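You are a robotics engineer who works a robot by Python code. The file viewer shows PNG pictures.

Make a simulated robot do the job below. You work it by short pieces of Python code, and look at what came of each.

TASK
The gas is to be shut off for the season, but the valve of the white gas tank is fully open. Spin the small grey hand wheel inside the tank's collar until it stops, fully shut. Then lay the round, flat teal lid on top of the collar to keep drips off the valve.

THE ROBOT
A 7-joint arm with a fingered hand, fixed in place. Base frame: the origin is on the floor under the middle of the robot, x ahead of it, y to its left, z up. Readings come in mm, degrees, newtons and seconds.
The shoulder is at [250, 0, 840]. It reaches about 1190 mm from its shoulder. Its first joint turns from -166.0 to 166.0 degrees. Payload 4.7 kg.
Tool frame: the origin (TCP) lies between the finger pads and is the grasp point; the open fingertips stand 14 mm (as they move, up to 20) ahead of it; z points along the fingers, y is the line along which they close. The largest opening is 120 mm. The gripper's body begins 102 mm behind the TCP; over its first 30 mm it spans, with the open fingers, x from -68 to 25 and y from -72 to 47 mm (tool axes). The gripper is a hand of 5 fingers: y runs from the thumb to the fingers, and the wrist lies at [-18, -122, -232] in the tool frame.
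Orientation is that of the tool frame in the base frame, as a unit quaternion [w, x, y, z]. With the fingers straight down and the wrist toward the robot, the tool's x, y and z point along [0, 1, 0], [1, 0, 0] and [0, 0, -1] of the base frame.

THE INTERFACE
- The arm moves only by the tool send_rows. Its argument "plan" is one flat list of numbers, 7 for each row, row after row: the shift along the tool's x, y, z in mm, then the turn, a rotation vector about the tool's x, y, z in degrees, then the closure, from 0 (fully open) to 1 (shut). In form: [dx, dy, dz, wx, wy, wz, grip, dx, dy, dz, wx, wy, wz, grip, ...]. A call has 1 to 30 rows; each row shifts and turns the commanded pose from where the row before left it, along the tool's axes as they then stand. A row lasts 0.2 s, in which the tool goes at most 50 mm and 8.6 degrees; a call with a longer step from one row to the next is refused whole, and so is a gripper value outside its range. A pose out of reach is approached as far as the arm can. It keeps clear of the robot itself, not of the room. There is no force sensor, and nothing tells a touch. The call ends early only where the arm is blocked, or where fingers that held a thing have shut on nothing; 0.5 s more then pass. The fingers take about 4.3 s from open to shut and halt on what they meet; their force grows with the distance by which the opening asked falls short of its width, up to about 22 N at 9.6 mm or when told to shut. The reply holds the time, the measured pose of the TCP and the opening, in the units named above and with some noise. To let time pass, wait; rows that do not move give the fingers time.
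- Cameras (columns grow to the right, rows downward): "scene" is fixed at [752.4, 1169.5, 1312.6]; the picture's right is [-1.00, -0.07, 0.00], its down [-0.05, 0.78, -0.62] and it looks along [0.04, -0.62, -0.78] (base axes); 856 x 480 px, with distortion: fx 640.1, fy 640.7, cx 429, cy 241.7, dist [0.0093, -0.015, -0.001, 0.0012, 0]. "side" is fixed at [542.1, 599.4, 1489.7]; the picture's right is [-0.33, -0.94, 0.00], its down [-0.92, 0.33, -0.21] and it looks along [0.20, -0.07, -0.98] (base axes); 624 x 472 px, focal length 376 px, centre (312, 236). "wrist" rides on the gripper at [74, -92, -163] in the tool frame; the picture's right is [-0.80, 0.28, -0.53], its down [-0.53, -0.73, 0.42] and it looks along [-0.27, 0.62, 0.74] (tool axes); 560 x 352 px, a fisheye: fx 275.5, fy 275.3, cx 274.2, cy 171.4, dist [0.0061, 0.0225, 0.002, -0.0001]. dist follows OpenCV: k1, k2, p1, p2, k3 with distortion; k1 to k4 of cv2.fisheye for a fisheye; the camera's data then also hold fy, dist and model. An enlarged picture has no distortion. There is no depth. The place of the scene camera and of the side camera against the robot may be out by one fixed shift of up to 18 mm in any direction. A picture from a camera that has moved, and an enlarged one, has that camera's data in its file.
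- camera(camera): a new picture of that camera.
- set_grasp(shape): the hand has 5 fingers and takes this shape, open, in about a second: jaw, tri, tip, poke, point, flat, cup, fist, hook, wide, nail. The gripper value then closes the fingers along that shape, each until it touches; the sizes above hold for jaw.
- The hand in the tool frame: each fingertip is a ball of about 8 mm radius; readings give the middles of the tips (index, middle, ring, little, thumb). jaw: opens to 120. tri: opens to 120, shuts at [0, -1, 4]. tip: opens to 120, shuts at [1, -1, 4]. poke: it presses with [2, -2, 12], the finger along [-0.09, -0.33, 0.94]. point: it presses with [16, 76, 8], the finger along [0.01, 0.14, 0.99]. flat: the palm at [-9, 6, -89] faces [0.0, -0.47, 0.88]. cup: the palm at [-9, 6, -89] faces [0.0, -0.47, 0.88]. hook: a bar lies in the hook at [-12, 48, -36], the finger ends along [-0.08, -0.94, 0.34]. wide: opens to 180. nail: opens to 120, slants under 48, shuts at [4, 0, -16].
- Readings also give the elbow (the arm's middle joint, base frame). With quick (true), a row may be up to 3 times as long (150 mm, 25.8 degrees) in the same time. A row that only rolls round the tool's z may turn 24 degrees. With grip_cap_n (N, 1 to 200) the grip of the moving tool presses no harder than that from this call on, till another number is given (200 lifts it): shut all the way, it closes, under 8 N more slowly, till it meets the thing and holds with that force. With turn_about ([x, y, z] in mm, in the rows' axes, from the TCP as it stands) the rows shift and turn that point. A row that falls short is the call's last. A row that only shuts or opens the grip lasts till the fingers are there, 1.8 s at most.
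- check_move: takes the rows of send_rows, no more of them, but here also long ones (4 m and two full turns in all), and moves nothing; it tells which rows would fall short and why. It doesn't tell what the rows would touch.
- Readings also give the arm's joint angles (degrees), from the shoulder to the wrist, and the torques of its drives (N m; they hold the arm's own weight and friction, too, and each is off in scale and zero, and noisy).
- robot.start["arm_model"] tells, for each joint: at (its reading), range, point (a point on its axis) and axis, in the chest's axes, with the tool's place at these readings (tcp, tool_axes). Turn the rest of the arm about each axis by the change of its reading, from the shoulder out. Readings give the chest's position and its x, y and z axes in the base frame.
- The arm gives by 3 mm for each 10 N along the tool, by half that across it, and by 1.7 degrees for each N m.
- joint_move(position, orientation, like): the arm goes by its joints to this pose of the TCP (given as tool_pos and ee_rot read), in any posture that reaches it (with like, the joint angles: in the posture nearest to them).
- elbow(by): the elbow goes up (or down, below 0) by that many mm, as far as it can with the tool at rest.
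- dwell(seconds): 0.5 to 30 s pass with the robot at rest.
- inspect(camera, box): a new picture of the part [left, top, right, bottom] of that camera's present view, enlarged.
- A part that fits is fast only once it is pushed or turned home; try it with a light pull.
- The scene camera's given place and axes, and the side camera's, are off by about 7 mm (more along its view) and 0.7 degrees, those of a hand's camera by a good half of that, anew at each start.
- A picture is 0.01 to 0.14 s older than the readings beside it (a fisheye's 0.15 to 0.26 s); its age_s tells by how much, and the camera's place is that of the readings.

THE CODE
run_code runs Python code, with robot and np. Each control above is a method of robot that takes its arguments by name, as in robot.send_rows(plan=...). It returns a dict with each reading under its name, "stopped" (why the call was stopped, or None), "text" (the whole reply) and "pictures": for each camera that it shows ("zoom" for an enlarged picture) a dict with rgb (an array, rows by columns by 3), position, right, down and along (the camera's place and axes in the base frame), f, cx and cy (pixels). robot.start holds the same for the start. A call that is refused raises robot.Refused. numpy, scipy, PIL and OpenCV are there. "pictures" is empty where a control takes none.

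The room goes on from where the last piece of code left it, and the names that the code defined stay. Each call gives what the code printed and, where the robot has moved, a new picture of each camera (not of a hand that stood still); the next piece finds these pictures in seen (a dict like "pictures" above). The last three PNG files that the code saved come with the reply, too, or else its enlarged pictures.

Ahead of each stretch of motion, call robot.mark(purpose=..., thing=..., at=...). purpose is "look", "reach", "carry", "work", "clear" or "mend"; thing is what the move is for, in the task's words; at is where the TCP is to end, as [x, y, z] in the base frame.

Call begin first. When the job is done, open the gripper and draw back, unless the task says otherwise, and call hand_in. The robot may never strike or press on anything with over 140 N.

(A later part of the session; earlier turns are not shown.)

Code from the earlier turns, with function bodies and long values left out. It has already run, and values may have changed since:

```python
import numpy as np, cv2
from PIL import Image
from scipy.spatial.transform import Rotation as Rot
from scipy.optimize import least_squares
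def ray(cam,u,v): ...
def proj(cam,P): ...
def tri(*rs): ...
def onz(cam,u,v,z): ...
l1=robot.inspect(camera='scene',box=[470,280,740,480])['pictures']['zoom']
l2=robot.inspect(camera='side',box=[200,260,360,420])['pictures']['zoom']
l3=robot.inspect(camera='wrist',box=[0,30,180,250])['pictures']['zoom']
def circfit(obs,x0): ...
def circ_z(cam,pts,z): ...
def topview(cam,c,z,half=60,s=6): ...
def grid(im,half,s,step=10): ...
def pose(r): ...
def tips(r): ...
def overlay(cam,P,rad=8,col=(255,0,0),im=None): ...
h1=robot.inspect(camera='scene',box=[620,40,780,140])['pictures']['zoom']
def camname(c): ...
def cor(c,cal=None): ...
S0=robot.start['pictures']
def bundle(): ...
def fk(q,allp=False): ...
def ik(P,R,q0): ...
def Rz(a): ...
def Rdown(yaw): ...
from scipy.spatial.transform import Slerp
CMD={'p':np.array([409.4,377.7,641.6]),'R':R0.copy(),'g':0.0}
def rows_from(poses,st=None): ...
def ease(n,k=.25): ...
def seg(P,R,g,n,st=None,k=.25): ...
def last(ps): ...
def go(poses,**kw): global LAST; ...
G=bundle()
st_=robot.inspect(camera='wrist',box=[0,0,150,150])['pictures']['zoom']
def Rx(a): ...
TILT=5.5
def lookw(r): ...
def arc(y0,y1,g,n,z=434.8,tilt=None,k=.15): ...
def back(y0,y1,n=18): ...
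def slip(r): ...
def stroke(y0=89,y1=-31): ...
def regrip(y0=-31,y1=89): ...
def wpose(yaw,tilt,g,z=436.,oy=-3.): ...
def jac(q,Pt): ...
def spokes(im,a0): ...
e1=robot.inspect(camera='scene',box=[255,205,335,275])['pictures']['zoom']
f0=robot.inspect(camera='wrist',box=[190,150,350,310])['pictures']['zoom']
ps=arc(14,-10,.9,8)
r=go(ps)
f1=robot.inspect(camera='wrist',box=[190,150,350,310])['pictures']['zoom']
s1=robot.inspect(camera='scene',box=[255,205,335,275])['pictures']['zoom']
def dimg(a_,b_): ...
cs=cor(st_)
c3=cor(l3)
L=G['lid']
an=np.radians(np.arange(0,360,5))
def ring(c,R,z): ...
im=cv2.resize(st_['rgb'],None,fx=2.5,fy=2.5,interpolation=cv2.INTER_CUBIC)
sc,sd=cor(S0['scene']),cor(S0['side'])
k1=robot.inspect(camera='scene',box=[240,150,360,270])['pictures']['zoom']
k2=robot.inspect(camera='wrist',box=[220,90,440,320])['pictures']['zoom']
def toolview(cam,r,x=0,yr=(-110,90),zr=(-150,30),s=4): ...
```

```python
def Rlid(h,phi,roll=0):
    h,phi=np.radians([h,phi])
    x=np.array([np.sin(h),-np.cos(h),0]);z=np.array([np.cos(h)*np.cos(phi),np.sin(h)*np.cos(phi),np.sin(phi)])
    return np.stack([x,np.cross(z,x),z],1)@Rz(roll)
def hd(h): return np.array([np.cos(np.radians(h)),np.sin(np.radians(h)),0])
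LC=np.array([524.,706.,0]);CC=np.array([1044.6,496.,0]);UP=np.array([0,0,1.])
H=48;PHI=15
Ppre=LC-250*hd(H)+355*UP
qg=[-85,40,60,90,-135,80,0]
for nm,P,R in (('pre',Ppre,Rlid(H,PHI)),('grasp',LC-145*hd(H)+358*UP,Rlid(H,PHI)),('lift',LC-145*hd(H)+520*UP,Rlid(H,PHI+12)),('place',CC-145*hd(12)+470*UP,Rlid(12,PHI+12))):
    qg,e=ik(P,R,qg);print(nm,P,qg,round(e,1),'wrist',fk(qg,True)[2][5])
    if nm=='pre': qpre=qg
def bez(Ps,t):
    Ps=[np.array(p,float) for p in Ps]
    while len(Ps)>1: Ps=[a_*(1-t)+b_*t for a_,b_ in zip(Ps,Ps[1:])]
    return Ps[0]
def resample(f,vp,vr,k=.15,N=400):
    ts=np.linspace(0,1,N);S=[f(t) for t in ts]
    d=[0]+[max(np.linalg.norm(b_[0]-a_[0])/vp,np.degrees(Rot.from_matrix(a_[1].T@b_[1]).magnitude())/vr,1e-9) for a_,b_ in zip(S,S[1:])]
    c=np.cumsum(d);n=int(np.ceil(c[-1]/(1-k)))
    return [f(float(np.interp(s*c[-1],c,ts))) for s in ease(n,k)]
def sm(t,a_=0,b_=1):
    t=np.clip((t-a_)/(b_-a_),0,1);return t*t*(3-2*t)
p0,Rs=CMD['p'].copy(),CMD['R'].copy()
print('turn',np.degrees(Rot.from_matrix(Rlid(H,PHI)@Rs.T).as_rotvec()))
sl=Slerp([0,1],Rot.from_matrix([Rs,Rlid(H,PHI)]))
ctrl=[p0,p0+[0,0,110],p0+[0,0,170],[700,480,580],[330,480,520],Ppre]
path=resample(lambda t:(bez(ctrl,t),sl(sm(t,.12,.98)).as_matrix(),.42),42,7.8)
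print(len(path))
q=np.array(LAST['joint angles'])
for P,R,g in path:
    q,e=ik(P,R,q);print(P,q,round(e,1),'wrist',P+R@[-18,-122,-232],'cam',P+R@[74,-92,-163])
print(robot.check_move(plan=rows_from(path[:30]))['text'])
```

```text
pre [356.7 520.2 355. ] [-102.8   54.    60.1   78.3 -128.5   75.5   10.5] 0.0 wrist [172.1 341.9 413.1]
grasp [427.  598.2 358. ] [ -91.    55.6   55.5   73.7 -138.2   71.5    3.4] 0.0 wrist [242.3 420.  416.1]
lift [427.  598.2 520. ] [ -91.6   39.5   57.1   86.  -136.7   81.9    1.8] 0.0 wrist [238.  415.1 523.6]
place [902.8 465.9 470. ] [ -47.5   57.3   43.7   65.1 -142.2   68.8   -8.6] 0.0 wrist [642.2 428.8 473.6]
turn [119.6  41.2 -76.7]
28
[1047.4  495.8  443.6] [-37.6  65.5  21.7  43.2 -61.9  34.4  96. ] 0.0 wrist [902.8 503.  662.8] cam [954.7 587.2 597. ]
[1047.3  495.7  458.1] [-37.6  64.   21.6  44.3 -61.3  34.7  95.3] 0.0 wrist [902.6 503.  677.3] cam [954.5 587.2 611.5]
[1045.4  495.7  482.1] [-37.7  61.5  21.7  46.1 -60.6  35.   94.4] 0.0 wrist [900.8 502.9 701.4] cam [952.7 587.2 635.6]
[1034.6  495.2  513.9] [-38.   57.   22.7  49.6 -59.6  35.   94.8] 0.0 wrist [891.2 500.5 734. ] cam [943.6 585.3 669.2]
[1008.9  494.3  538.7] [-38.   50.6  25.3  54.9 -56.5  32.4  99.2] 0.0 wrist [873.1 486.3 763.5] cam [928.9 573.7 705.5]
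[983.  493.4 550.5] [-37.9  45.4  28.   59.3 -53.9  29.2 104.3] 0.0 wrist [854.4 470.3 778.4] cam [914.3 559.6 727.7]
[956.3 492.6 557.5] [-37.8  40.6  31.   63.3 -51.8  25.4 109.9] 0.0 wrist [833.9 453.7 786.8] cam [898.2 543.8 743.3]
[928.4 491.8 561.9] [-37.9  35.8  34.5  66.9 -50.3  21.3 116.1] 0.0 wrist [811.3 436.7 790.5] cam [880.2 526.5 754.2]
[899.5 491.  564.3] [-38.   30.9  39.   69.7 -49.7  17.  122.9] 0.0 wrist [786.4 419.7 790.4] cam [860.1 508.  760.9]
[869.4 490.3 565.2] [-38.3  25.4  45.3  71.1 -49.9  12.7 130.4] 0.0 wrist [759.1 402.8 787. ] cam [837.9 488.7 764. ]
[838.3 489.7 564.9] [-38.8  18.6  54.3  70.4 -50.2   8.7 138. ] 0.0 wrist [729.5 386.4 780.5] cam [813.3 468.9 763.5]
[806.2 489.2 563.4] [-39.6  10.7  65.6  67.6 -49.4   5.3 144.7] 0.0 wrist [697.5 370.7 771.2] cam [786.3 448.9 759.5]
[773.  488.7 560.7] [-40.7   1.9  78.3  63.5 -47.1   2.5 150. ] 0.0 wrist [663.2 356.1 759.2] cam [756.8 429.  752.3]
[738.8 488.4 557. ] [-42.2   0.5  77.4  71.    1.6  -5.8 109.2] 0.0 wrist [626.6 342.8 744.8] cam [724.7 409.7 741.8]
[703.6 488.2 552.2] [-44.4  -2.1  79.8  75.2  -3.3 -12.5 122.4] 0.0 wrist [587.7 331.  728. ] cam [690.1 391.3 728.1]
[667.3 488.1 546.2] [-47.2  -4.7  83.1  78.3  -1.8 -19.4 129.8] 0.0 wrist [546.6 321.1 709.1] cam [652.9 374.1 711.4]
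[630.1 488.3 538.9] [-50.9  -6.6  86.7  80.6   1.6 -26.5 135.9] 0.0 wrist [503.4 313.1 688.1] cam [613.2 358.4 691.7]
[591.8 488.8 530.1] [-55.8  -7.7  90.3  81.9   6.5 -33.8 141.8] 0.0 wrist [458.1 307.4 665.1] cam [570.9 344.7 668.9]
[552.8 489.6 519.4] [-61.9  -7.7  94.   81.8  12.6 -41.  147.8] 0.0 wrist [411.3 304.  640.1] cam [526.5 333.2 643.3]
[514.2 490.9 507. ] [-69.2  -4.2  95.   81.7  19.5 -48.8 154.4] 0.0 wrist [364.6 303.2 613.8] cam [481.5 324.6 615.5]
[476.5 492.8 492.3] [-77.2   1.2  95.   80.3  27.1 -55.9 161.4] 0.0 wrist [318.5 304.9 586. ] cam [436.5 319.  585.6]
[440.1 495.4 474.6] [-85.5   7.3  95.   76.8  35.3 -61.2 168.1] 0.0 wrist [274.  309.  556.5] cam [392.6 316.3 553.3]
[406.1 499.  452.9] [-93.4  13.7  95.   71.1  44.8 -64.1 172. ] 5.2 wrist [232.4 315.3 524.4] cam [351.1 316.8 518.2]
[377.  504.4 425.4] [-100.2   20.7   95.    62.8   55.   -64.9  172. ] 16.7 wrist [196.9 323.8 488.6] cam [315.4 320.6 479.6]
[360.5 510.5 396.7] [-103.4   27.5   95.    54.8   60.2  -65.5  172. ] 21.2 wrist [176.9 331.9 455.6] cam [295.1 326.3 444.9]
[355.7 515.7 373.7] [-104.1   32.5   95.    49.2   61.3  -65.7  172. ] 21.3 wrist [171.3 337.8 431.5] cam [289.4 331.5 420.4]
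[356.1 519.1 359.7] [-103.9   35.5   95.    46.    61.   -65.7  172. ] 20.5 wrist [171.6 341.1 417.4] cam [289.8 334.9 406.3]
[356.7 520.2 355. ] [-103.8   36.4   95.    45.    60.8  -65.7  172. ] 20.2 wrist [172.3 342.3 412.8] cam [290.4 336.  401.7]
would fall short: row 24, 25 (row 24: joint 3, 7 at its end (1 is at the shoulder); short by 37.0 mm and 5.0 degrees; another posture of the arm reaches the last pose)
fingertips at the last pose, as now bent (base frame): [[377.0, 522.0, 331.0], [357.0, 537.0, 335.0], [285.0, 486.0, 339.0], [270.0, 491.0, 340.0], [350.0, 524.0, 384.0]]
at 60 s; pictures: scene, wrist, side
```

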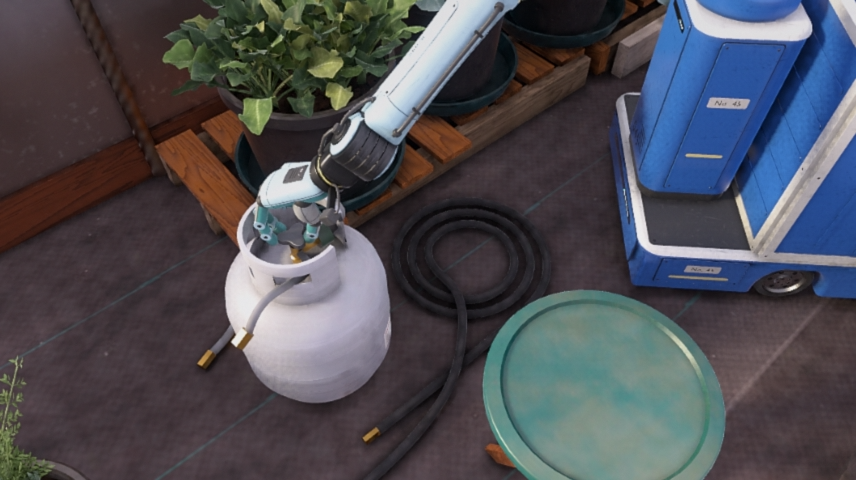

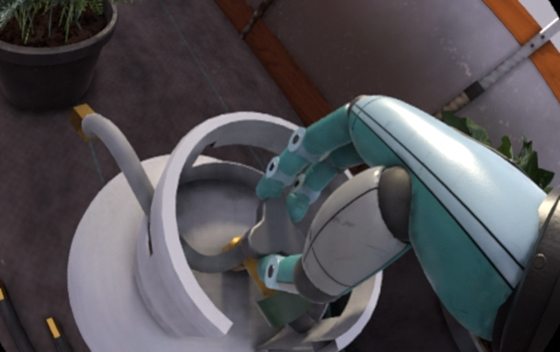

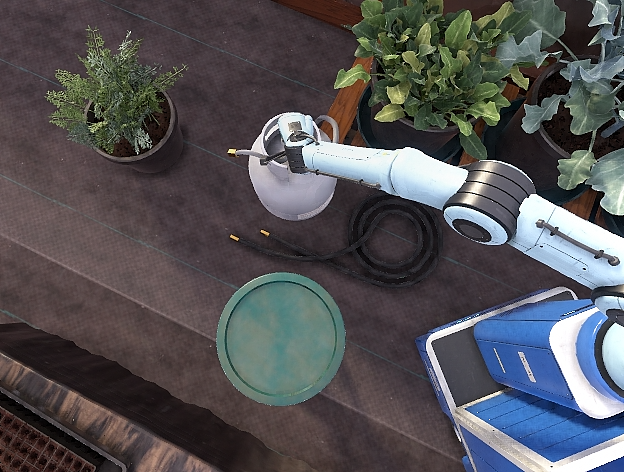

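```python
qs=np.array(LAST['joint angles'])
qs,_=ik(p0,Rs,qs);qpre,_=ik(Ppre,Rlid(H,PHI),qpre)
def f(t):
    s=sm(t,.1,1.0)
    Rm=Rot.from_matrix(fk(qs+(qpre-qs)*s)[1]).as_matrix()
    if s<=0:Rm=Rs
    if s>=1:Rm=Rlid(H,PHI)
    return bez(ctrl,t),Rm,.42
ctrl=[p0,p0+[0,0,110],p0+[0,0,170],[720,540,560],[340,490,500],Ppre]
path=resample(f,45,8.0)
print(len(path))
q=qs.copy()
for P,R,g in path:
    q,e=ik(P,R,q)
    box=np.array([[x,y,z] for x in(-68,28) for y in(-79,70) for z in(-154,13)])@R.T+P
    print(P,q,round(e,1),'wrist',P+R@[-18,-122,-232],'minz',box[:,2].min().round(),'rad',np.linalg.norm((box-LC)[:,:2],axis=1).min().round())
print(robot.check_move(plan=rows_from(path[:30]))['text'])
ext=path[1::2]+[path[-1],(LC-140*hd(H)+358*UP,Rlid(H,PHI),1),(LC-140*hd(H)+430*UP,Rlid(H,PHI+10),1),(CC-140*hd(12)+530*UP,Rlid(12,PHI+10),1),(CC-140*hd(12)+468*UP,Rlid(12,PHI),1),(CC-260*hd(12)+468*UP,Rlid(12,PHI),1)]
print(robot.check_move(plan=rows_from(ext))['text'])
```

```text
35
[1047.4  495.8  443. ] [-37.6  65.5  21.7  43.2 -61.9  34.4  96. ] 0.0 wrist [902.8 503.  662.2] minz 422.0 rad 467.0
[1047.3  495.8  455.7] [-37.6  64.3  21.6  44.1 -61.4  34.6  95.4] 0.0 wrist [902.7 503.  674.9] minz 435.0 rad 467.0
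[1046.1  495.9  476.8] [-37.7  62.1  21.7  45.7 -60.7  34.9  94.6] 0.0 wrist [901.5 503.1 696. ] minz 456.0 rad 466.0
[1039.2  496.7  505.4] [-38.1  59.   21.7  48.2 -59.9  35.7  92.5] 0.0 wrist [895.2 505.6 725. ] minz 484.0 rad 458.0
[1024.8  498.1  526.3] [-39.1  56.9  20.9  50.7 -59.5  37.3  86.2] 0.0 wrist [882.8 515.3 746.8] minz 503.0 rad 441.0
[1008.4  499.5  538.1] [-40.4  55.5  20.4  52.8 -60.2  38.9  79.9] 0.0 wrist [867.6 526.4 758.3] minz 513.0 rad 420.0
[991.4 500.8 545.6] [-41.8  54.3  20.2  54.8 -61.5  40.2  74.4] 0.0 wrist [850.2 537.  764.2] minz 520.0 rad 398.0
[973.7 502.1 550.7] [-43.3  53.2  20.4  56.8 -63.3  41.3  69.6] 0.0 wrist [830.7 547.  766.4] minz 525.0 rad 375.0
[955.2 503.3 554.1] [-44.8  52.   20.8  58.9 -65.6  42.3  65.4] 0.0 wrist [808.9 556.1 765.9] minz 529.0 rad 351.0
[936.  504.4 556.3] [-46.5  50.7  21.4  61.2 -68.3  43.2  61.7] 0.0 wrist [785.2 564.1 763. ] minz 527.0 rad 327.0
[916.1 505.5 557.6] [-48.2  49.4  22.3  63.5 -71.3  44.   58.4] 0.0 wrist [759.5 570.8 758.2] minz 524.0 rad 302.0
[895.5 506.5 558.1] [-50.   48.1  23.3  65.8 -74.5  44.8  55.6] 0.0 wrist [732.1 575.9 751.8] minz 520.0 rad 278.0
[874.2 507.4 557.8] [-51.9  46.8  24.4  68.3 -78.   45.6  53.1] 0.0 wrist [703.1 579.2 743.8] minz 516.0 rad 255.0
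[852.2 508.2 556.9] [-53.9  45.5  25.7  70.8 -81.6  46.5  50.9] 0.0 wrist [672.7 580.7 734.5] minz 510.0 rad 233.0
[829.5 509.  555.4] [-56.   44.3  27.   73.3 -85.2  47.5  48.9] 0.0 wrist [641.3 580.2 724.2] minz 505.0 rad 213.0
[806.2 509.6 553.3] [-58.1  43.1  28.5  75.8 -89.   48.6  47.1] 0.0 wrist [608.9 577.6 712.9] minz 499.0 rad 197.0
[782.3 510.2 550.6] [-60.3  42.   30.   78.4 -92.7  49.8  45.5] 0.0 wrist [576.  572.8 700.8] minz 493.0 rad 182.0
[757.6 510.7 547.4] [-62.6  41.1  31.5  80.8 -96.4  51.2  43.9] 0.0 wrist [542.7 565.9 688. ] minz 487.0 rad 147.0
[732.3 511.1 543.6] [-65.   40.3  33.   83.3 -99.9  52.8  42.4] 0.0 wrist [509.3 556.8 674.7] minz 480.0 rad 119.0
[706.4 511.4 539.3] [ -67.5   39.7   34.6   85.6 -103.3   54.5   40.8] 0.0 wrist [476.  545.7 660.9] minz 473.0 rad 101.0
[679.7 511.6 534.3] [ -70.    39.3   36.1   87.9 -106.6   56.4   39.2] 0.0 wrist [443.2 532.6 646.8] minz 466.0 rad 71.0
[652.4 511.7 528.7] [ -72.7   39.1   37.6   90.  -109.6   58.4   37.5] 0.0 wrist [411.1 517.7 632.5] minz 459.0 rad 54.0
[624.4 511.7 522.4] [ -75.4   39.2   39.1   91.9 -112.5   60.6   35.8] 0.0 wrist [379.9 501.1 617.9] minz 445.0 rad 71.0
[595.7 511.6 515.2] [ -78.3   39.5   40.5   93.6 -115.1   62.8   33.9] 0.0 wrist [349.7 483.1 603.1] minz 429.0 rad 105.0
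[566.2 511.4 507.1] [ -81.3   40.2   41.9   95.1 -117.4   65.1   31.8] 0.0 wrist [320.8 463.9 588.1] minz 413.0 rad 116.0
[536.  511.1 497.9] [ -84.4   41.1   43.2   96.3 -119.6   67.3   29.7] 0.0 wrist [293.3 443.9 572.7] minz 397.0 rad 103.0
[505.1 510.8 487.2] [ -87.6   42.4   44.4   97.1 -121.5   69.6   27.4] 0.0 wrist [267.3 423.4 556.8] minz 382.0 rad 105.0
[473.4 510.5 474.6] [ -91.    44.    45.5   97.5 -123.2   71.7   24.9] 0.0 wrist [242.9 402.7 539.9] minz 366.0 rad 122.0
[441.  510.4 459.3] [ -94.4   46.2   46.6   97.4 -124.7   73.8   22.2] 0.0 wrist [220.1 382.3 521.2] minz 349.0 rad 149.0
[407.9 510.6 439.5] [ -98.    49.    47.4   96.6 -126.2   75.6   19.4] 0.0 wrist [199.  362.8 499. ] minz 329.0 rad 181.0
[379.8 511.8 415.7] [-100.9   52.5   47.9   94.8 -127.4   77.    16.8] 0.0 wrist [182.8 348.  473.9] minz 306.0 rad 209.0
[363.  514.2 391.5] [-102.5   55.9   47.9   92.3 -128.3   77.7   15. ] 0.0 wrist [174.1 341.  449.4] minz 283.0 rad 223.0
[356.9 517.1 371.6] [-103.    58.8   47.7   90.  -128.9   77.9   14. ] 0.0 wrist [171.5 340.1 429.4] minz 264.0 rad 224.0
[356.4 519.4 359.1] [-102.9   60.5   47.5   88.4 -129.2   77.9   13.7] 0.0 wrist [171.9 341.5 416.9] minz 252.0 rad 222.0
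[356.7 520.2 355. ] [-102.8   61.1   47.4   87.8 -129.2   77.9   13.6] 0.0 wrist [172.3 342.3 412.8] minz 248.0 rad 221.0
every row is in reach
fingertips at the last pose, as now bent (base frame): [[426.0, 511.0, 414.0], [409.0, 529.0, 422.0], [330.0, 492.0, 428.0], [316.0, 499.0, 430.0], [404.0, 513.0, 469.0]]
every row is in reach
fingertips at the last pose, as now bent (base frame): [[806.0, 431.0, 445.0], [799.0, 455.0, 449.0], [711.0, 456.0, 453.0], [702.0, 469.0, 453.0], [786.0, 449.0, 497.0]]
at 60 s; pictures: scene, wrist, side
```

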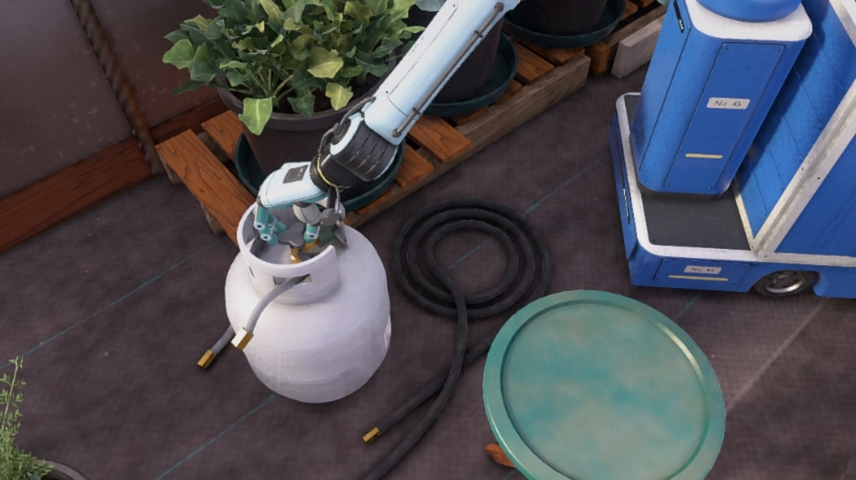

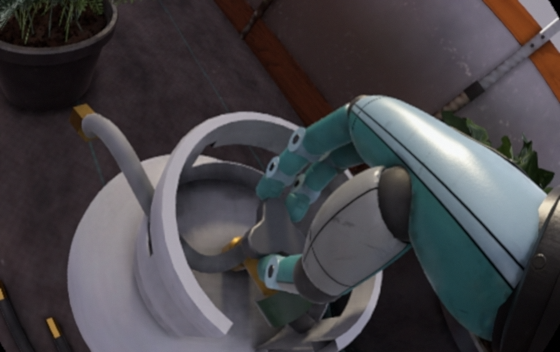

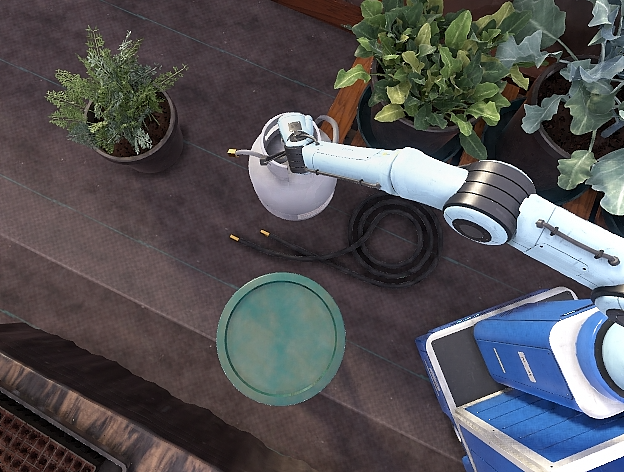

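```python
Pup=p0+[0,0,62]
Ppre=LC-250*hd(H)+348*UP
ps=[(p0,Rs,.42)];ps+=seg(Pup,Rs,.42,4,st=last(ps))
qs,_=ik(Pup,Rs,qs);qpre,_=ik(Ppre,Rlid(H,PHI),qpre)
ctrl=[Pup,Pup+[-60,0,80],[700,490,560],[310,430,480],Ppre]
def f(t):
    s=sm(t,0,1.0)*.5+.5*t
    Rm=Rot.from_matrix(fk(qs+(qpre-qs)*s)[1]).as_matrix()
    if t<=0:Rm=Rs
    if t>=1-1e-9:Rm=Rlid(H,PHI)
    return bez(ctrl,t),Rm,.42*(1-sm(t,.4,1))
path=resample(f,46,8.2,k=.1);print(len(path))
for P,R,g in path:
    box=np.array([[x,y,z] for x in(-68,28) for y in(-79,86) for z in(-100,13)])@R.T+P
    dl=np.maximum(np.linalg.norm((box-LC)[:,:2],axis=1)-185,box[:,2]-371).min();dc=np.maximum(np.linalg.norm((box-CC)[:,:2],axis=1)-90,box[:,2]-464).min()
    print((round(dl),round(dc)),end=' ')
t=robot.check_move(plan=rows_from([ps[-1]]+path[-29:]))['text'];print(t)
if t.startswith('every') and len(path)<=30:
    robot.mark(purpose='clear',thing='small grey hand wheel',at=[float(v) for v in Pup])
    r=go(ps)
    robot.mark(purpose='reach',thing='round, flat teal lid',at=[float(v) for v in Ppre])
    r=go(path)
    r=robot.set_grasp(shape='jaw');CMD['g']=0;LAST=r;print(r['text'])
    s2=robot.inspect(camera='scene',box=[255,205,335,275])['pictures']['zoom'];dimg(e1,s2).save('diff.png')
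    u1=robot.inspect(camera='wrist',box=[60,90,340,350])['pictures']['zoom'];Image.fromarray(u1['rgb']).save('g3.png')
```

```text
30
(284, 19) (273, 27) (254, 36) (246, 44) (231, 57) (214, 56) (199, 53) (186, 49) (174, 44) (165, 74) (162, 105) (153, 100) (125, 119) (99, 156) (90, 194) (81, 232) (71, 272) (62, 311) (51, 351) (36, 390) (30, 427) (28, 455) (35, 480) (28, 504) (5, 525) (24, 543) (40, 556) (46, 560) (37, 557) (32, 555) every row is in reach
fingertips at the last pose, as now bent (base frame): [[377.0, 522.0, 324.0], [357.0, 537.0, 329.0], [285.0, 486.0, 333.0], [271.0, 491.0, 333.0], [351.0, 524.0, 377.0]]
t 63.1 stopped None pos [1048.9  496.6  500.7] err [ 1.5  0.8 -0.1] rot err [-0.1  0.1 -0.3] w 70.3
t 69.6 stopped None pos [358.3 522.4 350.1] err [1.6 2.2 2.1] rot err [ 0.1 -0.2 -0.4] w 113.2
t: 70.5
tool_pos: [358.5, 522.5, 349.7]
ee_rot: [0.74, -0.566, 0.221, -0.289]
gripper_width: 113.1
shape: jaw
fingertips: [[7.1, 68.3, 3.6], [-12.5, 68.0, 5.0], [-32.0, 64.2, 1.6], [-52.3, 54.5, -15.4], [0.4, -68.9, 2.5]]
joint angles: [-102.7, 62.4, 46.3, 87.6, -128.8, 77.8, 13.6]
joint torques: [-2.31, -27.89, -10.95, 2.15, 0.55, 1.55, -0.04]
elbow: [156.5, 423.8, 833.8]
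chest position: [249.4, 0.3, 839.8]
chest axes: [[1.0, 0.0, -0.0001], [0.0, 1.0, -0.0002], [0.0001, 0.0002, 1.0]]
at 71 s; pictures: scene, wrist, side, diff.png, g3.png
```

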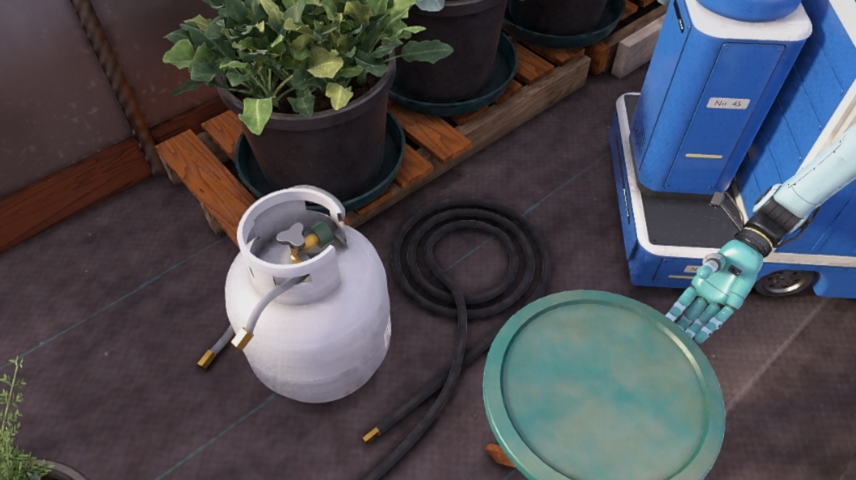

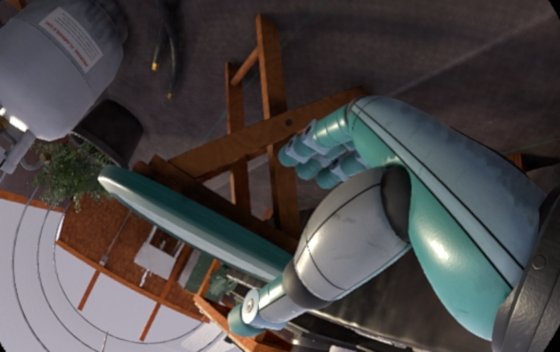

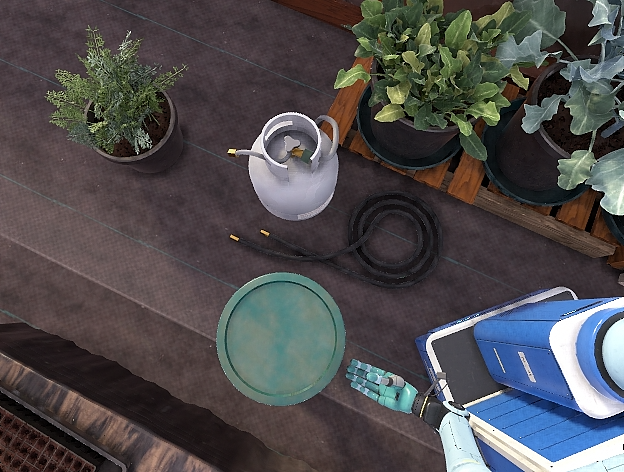

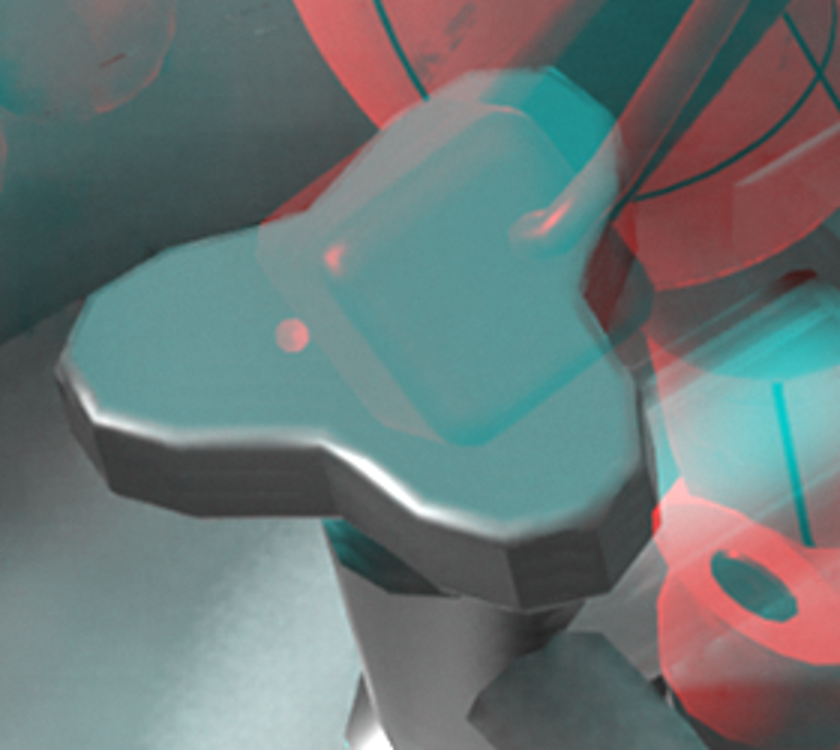

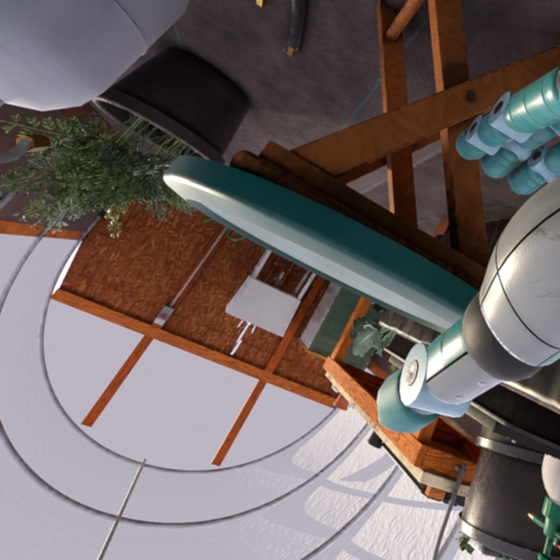

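```python
u2=robot.inspect(camera='wrist',box=[90,130,200,230])['pictures']['zoom']
u3=robot.inspect(camera='wrist',box=[180,170,320,300])['pictures']['zoom']
u4=robot.inspect(camera='wrist',box=[190,0,380,190])['pictures']['zoom']
def gam(im,g=.55): return (255*(im/255.)**g).astype(np.uint8)
def draw(c,s=2,rings=((370,(255,0,0)),(352,(255,255,0)))):
    im=cv2.resize(gam(c['rgb']),None,fx=s,fy=s,interpolation=cv2.INTER_CUBIC)
    for z,col in rings:
        for u,v in proj(cor(c),ring(LC,184.6,z)):
            if abs(u)<3000 and abs(v)<3000: cv2.circle(im,(int(u*s),int(v*s)),2,col,-1)
    return Image.fromarray(im)
draw(u2).save('g1.png');draw(u3).save('g2.png');draw(u4,rings=()).save('g3.png')
TQ0=np.array(r['joint torques'])
```

```text
at 73 s; pictures: g1.png, g2.png, g3.png
```

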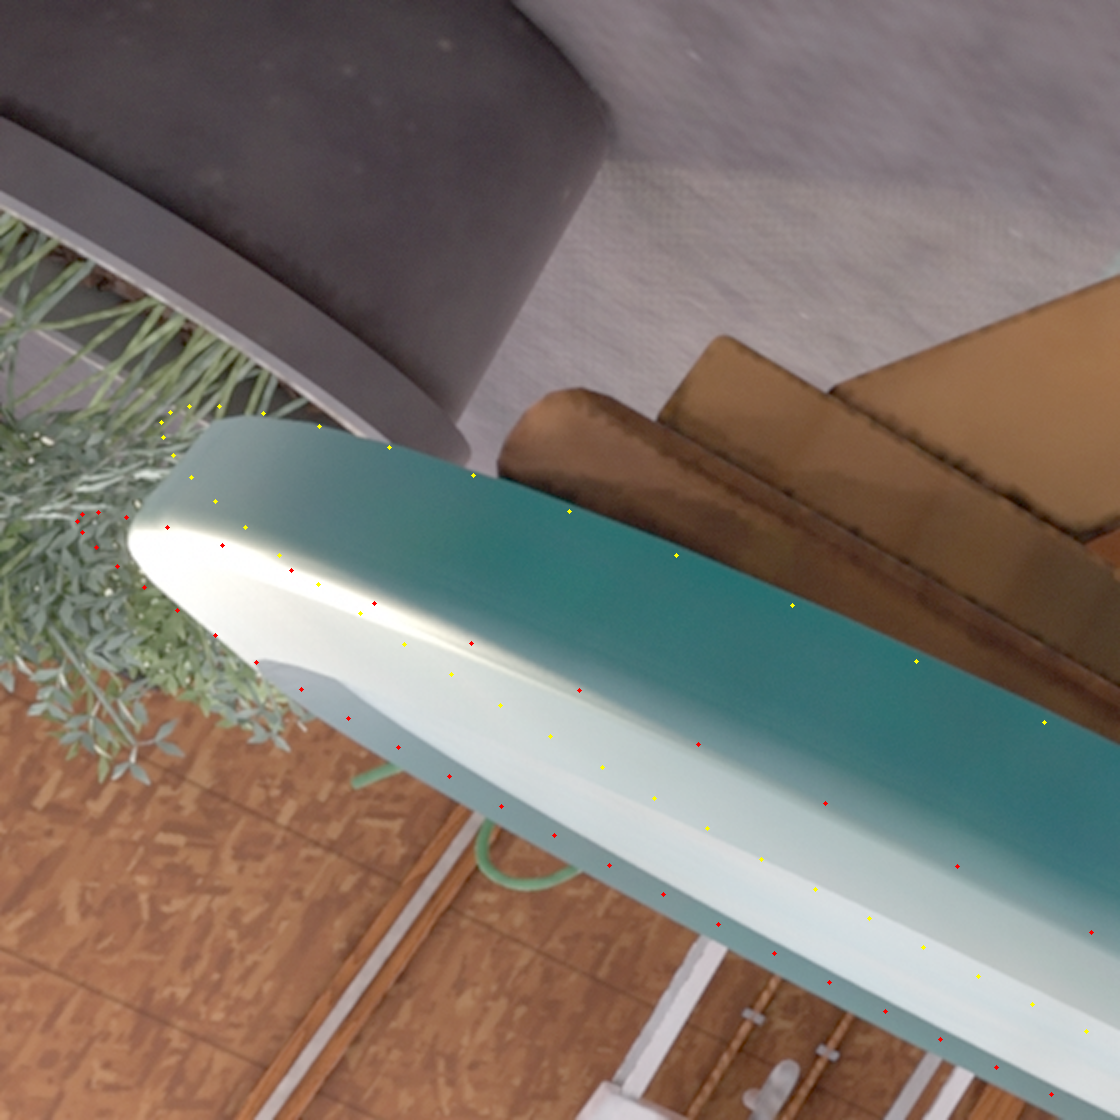

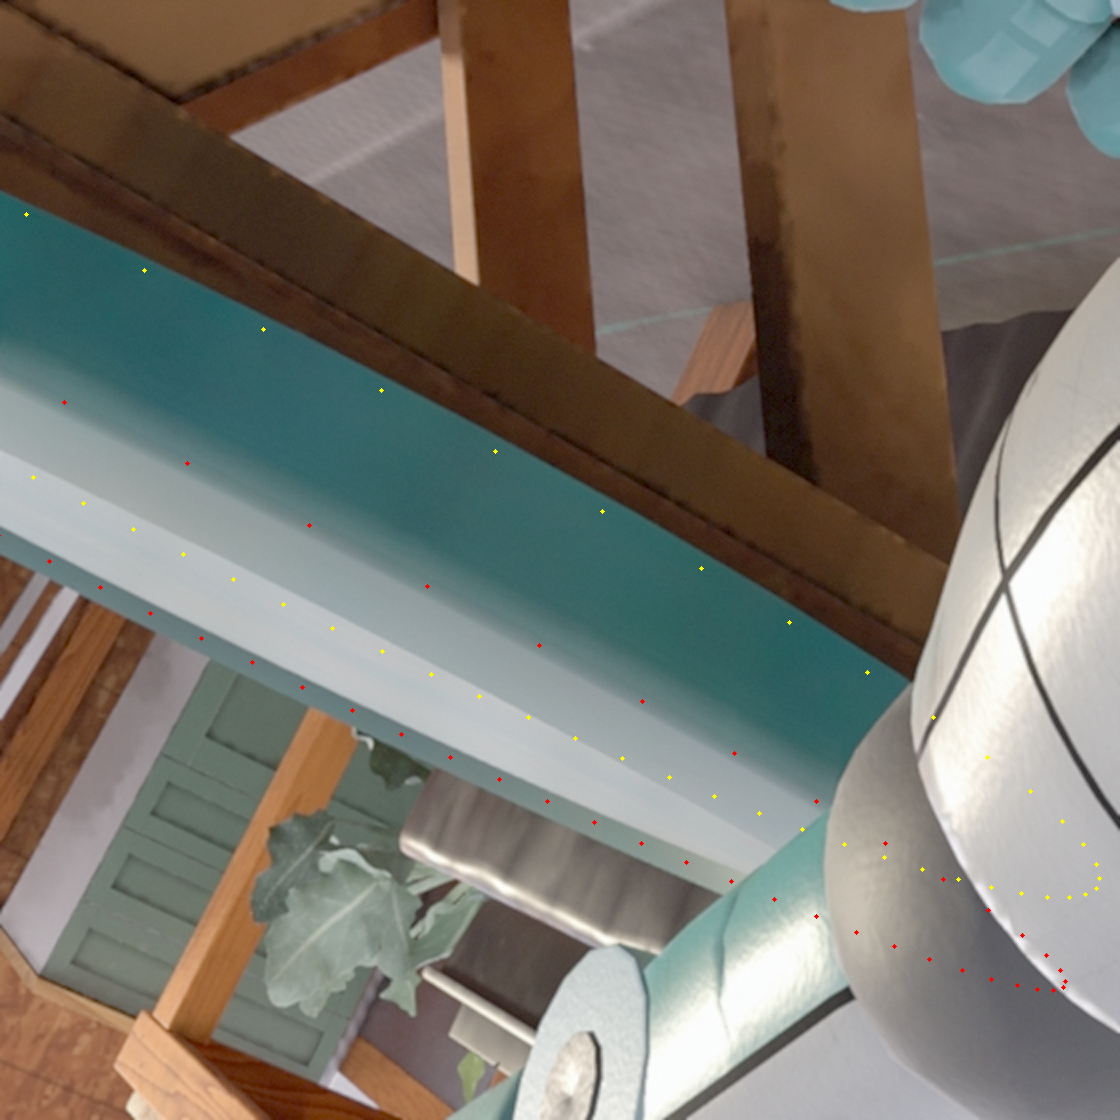

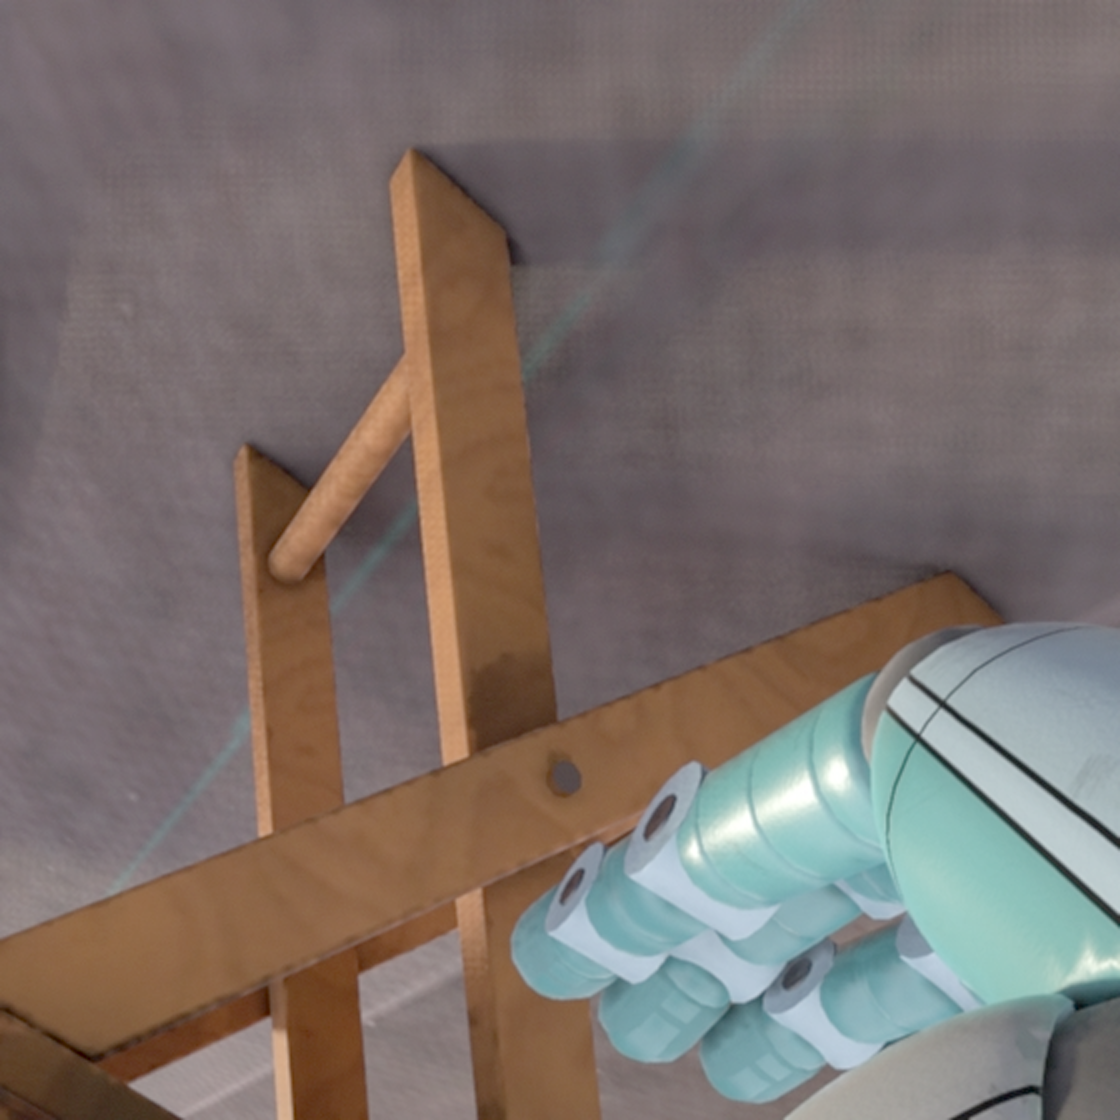

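```python
l2b=robot.inspect(camera='side',box=[200,260,360,420])['pictures']['zoom']
def tealmask(im):
    im=cv2.GaussianBlur(im,(0,0),1).astype(float);m=((im[...,1]-im[...,0])/(im.sum(2)+30)>.012).astype(np.uint8)
    m=cv2.morphologyEx(m,cv2.MORPH_OPEN,np.ones((7,7),np.uint8))
    cs_=cv2.findContours(m,cv2.RETR_EXTERNAL,cv2.CHAIN_APPROX_NONE)[0];return max(cs_,key=cv2.contourArea)[:,0]
for c in (l2,l2b): print(cv2.fitEllipse(tealmask(c['rgb'])))
def edgepts(c,n=40,box=None):
    p=tealmask(c['rgb']);h,w=c['rgb'].shape[:2]
    p=p[(p[:,0]>5)&(p[:,0]<w-6)&(p[:,1]>5)&(p[:,1]<h-6)]
    return p[np.linspace(0,len(p)-1,n).astype(int)].astype(float)
obs=[(l1,edgepts(l1)),(l2,edgepts(l2)),(l3,edgepts(l3)),(st_,edgepts(st_)),
     (u2,np.array([(128,540),(215,424),(260,418),(400,445),(500,477),(700,553),(900,640),(1100,735),(180,610),(300,708),(500,822),(800,970)])/2),
     (u3,np.array([(100,237),(400,380),(700,545),(900,678),(100,600),(400,745),(700,898)])/2)]
def silres(x,obs):
    out=[]
    for c,pts in obs:
        cc=cor(c)
        Pm=np.vstack([ring(x,x[4]-3,x[3]),ring(x,x[4],x[3]-3),ring(x,x[4],x[2])])
        hull=cv2.convexHull(proj(cc,Pm).astype(np.float32))
        d=(np.array([x[0],x[1],x[3]])-cc['position'])@cc['along']
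        out.append(np.array([cv2.pointPolygonTest(hull,(float(u),float(v)),True) for u,v in pts])*d/cc['f'])
    return out
s=least_squares(lambda x:np.concatenate(silres(x,obs)),[524,706,352,371,184],diff_step=1e-3,loss='soft_l1')
print(s.x,[(round(o.mean(),1),round(o.std(),1)) for o in silres(s.x,obs)]);LID=s.x
def rel(P): d=P-np.array([LID[0],LID[1],0]);return np.array([d@hd(H),d@hd(H+90),P[2]])
for uv2 in ((585/2,390/2),(722/2,336/2)):
    for uvs in ((42,354),(12,339)):
        P,e=tri(ray(cor(u2),*uv2),ray(cs,*uvs));print(rel(P),e)
print('feet',[rel(onz(cor(u4),u/2,v/2,0)) for u,v in ((412,150),(505,232),(247,445),(948,572))],rel(onz(c3,212,512,0)))
for z in (335,338,341): print('seat lower edge',z,[rel(onz(cor(c),u/2,v/2,z)) for c,u,v in ((u2,660,420),(u2,1100,680),(u3,500,400),(u3,900,645))])
```

```text
((314.6455993652344, 232.57989501953125), (380.4788513183594, 394.76605224609375), 12.118120193481445)
((314.6742858886719, 232.58865356445312), (380.6053771972656, 394.7398986816406), 12.18027400970459)
[522.9 705.9 350.8 370.2 184.7] [(np.float64(-0.3), np.float64(0.5)), (np.float64(0.3), np.float64(1.4)), (np.float64(1.4), np.float64(4.0)), (np.float64(-0.3), np.float64(1.2)), (np.float64(0.4), np.float64(2.2)), (np.float64(-2.0), np.float64(1.6))]
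[-111.5 -126.7  328.9] [3.3, 3.3]
[-122.4 -123.5  332.6] [1.3, 1.3]
[-118.2 -114.6  316.4] [1.3, 1.3]
[-129.2 -111.8  320.7] [0.7, 0.7]
feet [array([ -95.9, -124.6,    0. ]), array([-94.8, -86.9,   0. ]), array([  72.2, -133. ,    0. ]), array([-105.4,  105.2,    0. ])] [-107.2  135.2    0. ]
seat lower edge 335 [array([-135.4, -111.4,  335. ]), array([-129.4,  -48.2,  335. ]), array([-131.3,    3.9,  335. ]), array([-118.2,   89. ,  335. ])]
seat lower edge 338 [array([-149.2, -109.5,  338. ]), array([-143.6,  -49.4,  338. ]), array([-145.3,    0.2,  338. ]), array([-132.9,   81.3,  338. ])]
seat lower edge 341 [array([-163.1, -107.6,  341. ]), array([-157.8,  -50.5,  341. ]), array([-159.4,   -3.4,  341. ]), array([-147.6,   73.6,  341. ])]
at 75 s; pictures: 112_zoom.png
```

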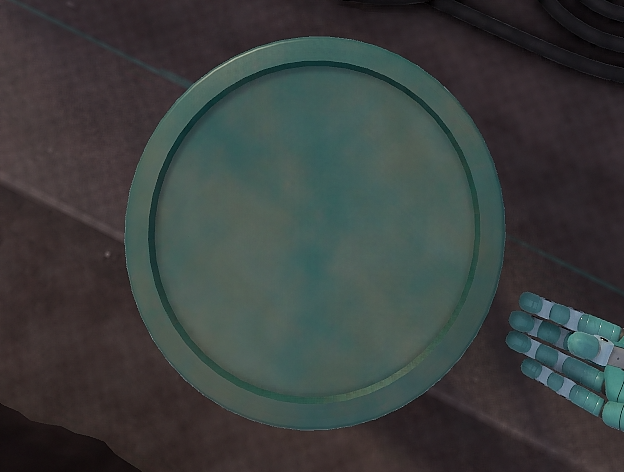

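```python
LC=np.array([LID[0],LID[1],0]);H=45;PHI=25
CMD['p'],CMD['R']=pose(LAST)
def gpose(C,h,along,z,lat=-18): return C+along*hd(h)+lat*hd(h+90)+z*UP
Pg=gpose(LC,H,-158,358)
robot.mark(purpose='reach',thing='round, flat teal lid',at=[float(v) for v in Pg])
ps=seg(Pg,Rlid(H,PHI),.62,15)
ps=[(P,R,min(.62,.05*(i+1))) for i,(P,R,g) in enumerate(ps)]
print([round(float((P+R@[0,8+60*(1-g),5]-LC)@hd(H))+9) for P,R,g in ps])
r=go(ps);print(r['text']);print([rel(t) for t in tips(r)])
v2=robot.inspect(camera='wrist',box=[40,60,360,340])['pictures']['zoom']
v3=robot.inspect(camera='side',box=[300,330,390,410])['pictures']['zoom']
v4=robot.inspect(camera='scene',box=[620,270,760,380])['pictures']['zoom']
draw(v2).save('g1.png');Image.fromarray(v3['rgb']).save('g2.png');Image.fromarray(v4['rgb']).save('g3.png')
```

```text
[-214, -211, -206, -199, -191, -184, -176, -169, -162, -154, -147, -141, -136, -133, -131]
t 78.6 stopped None pos [423.4 582.  356.5] err [-0.5  0.5 -1.5] rot err [-0.5  0.2  0.6] w 44.9
t: 78.6
tool_pos: [423.4, 582.0, 356.5]
ee_rot: [0.778, -0.501, 0.203, -0.319]
gripper_width: 44.9
shape: jaw
fingertips: [[7.3, 31.8, 5.7], [-12.3, 30.8, 4.9], [-32.0, 32.3, -0.5], [-51.6, 34.6, -14.2], [-0.4, -32.2, 4.0]]
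joint angles: [-93.1, 67.9, 43.1, 78.7, -133.5, 84.0, 6.9]
joint torques: [-0.8, -30.72, -13.04, -0.43, 0.28, 1.64, -0.13]
elbow: [227.1, 438.0, 807.2]
joints allow a turn about the tool's z of: [30.0, -100.0]
chest position: [249.4, 0.4, 839.8]
chest axes: [[1.0, 0.0, -0.0001], [0.0, 1.0, -0.0002], [0.0001, 0.0002, 1.0]]
[array([-139.5,  -24.5,  330. ]), array([-140.9,   -4.9,  330.5]), array([-145.3,   14.7,  326.8]), array([-157. ,   34.2,  318.9]), array([-167.7,  -16.9,  387.5])]
at 79 s; pictures: scene, wrist, side, g1.png, g2.png, g3.png
```

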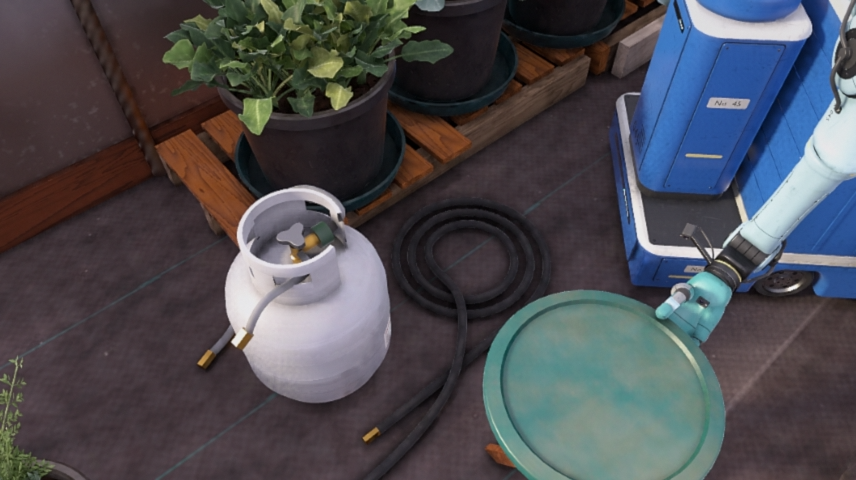

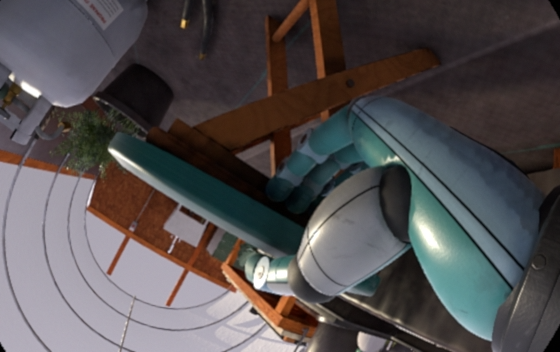

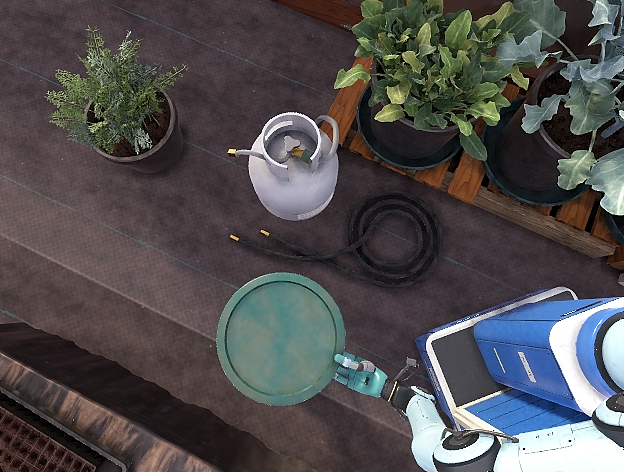

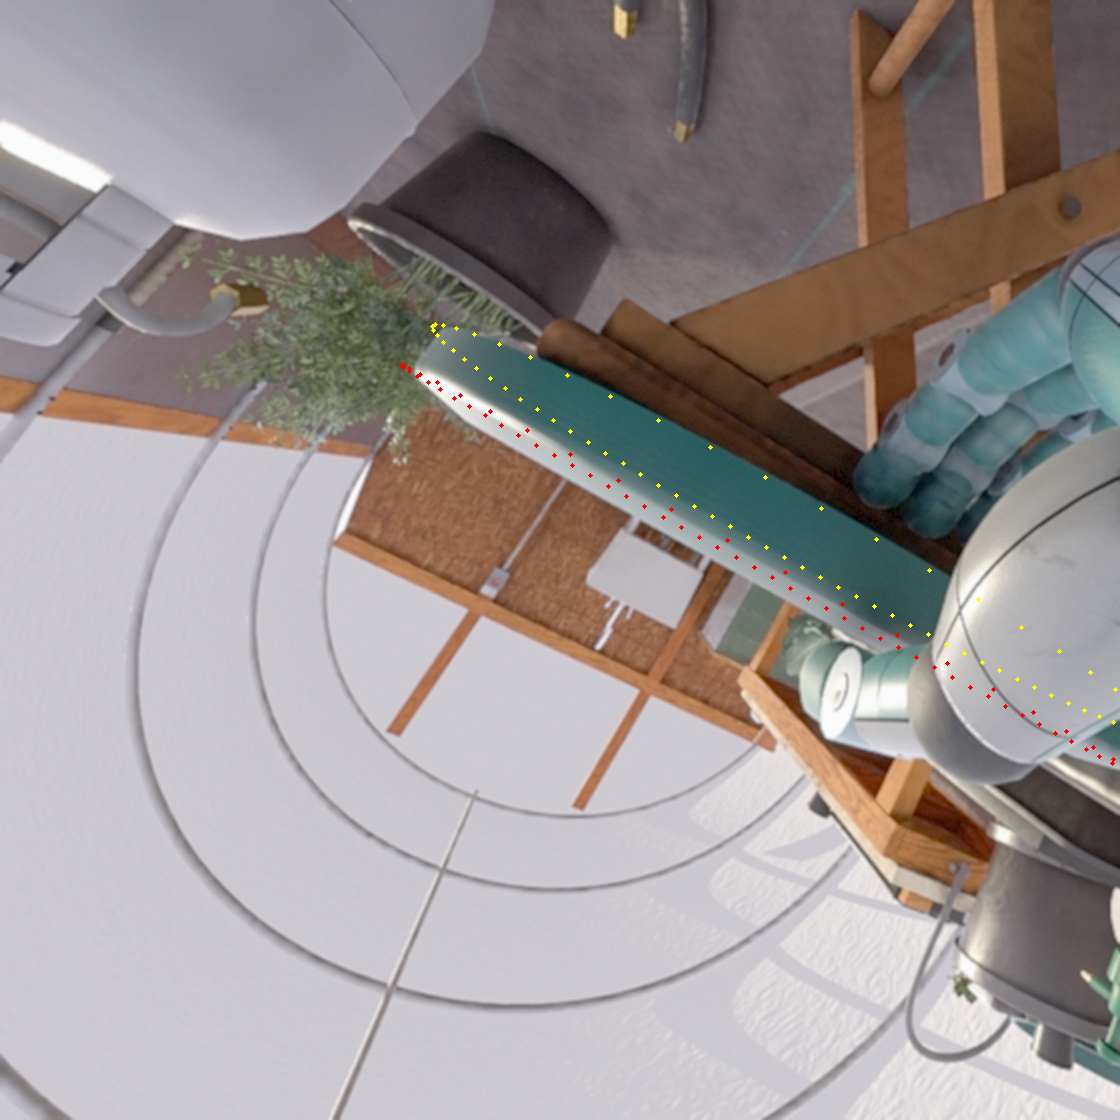

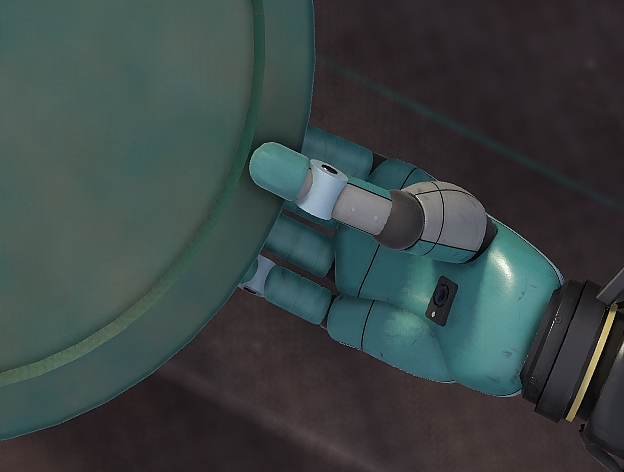

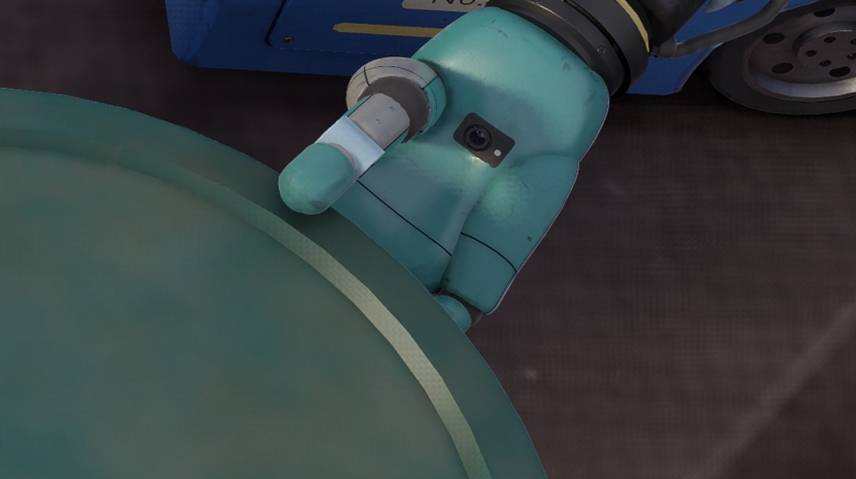

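```python
v5=robot.inspect(camera='wrist',box=[130,100,230,180])['pictures']['zoom']
v6=robot.inspect(camera='wrist',box=[220,160,340,300])['pictures']['zoom']
draw(v5).save('g1.png');draw(v6).save('g2.png')
for nm,a_,b_,c_ in (('seat',(585,390),(560,320),(12,339)),('rail',(722,336),(625,298),(42,354)),('leg/rail',(830,392),(672,323),None)):
    rs=[ray(cor(u2),a_[0]/2,a_[1]/2),ray(cor(v2),b_[0]/2,b_[1]/2)]
    P,e=tri(*rs);print(nm,rel(P),e)
    if c_: P,e=tri(*rs,ray(cs,*c_));print(nm,rel(P),e)
print('bolt',rel(tri(ray(cor(u4),565/2,777/2),ray(cor(v2),1070/2,206/2))[0]))
```

```text
seat [-178.7 -121.8  346.6] [0.2, 0.2]
seat [-115.  -131.3  334. ] [2.5, 2.2, 1.4]
rail [-159.7 -115.9  329.6] [0.2, 0.2]
rail [-111.7 -121.2  317. ] [1.4, 0.8, 1.4]
leg/rail [-144.6 -103.6  324.6] [0.3, 0.3]
bolt [-98.1   8.7 163.8]
at 79 s; pictures: g1.png, g2.png
```

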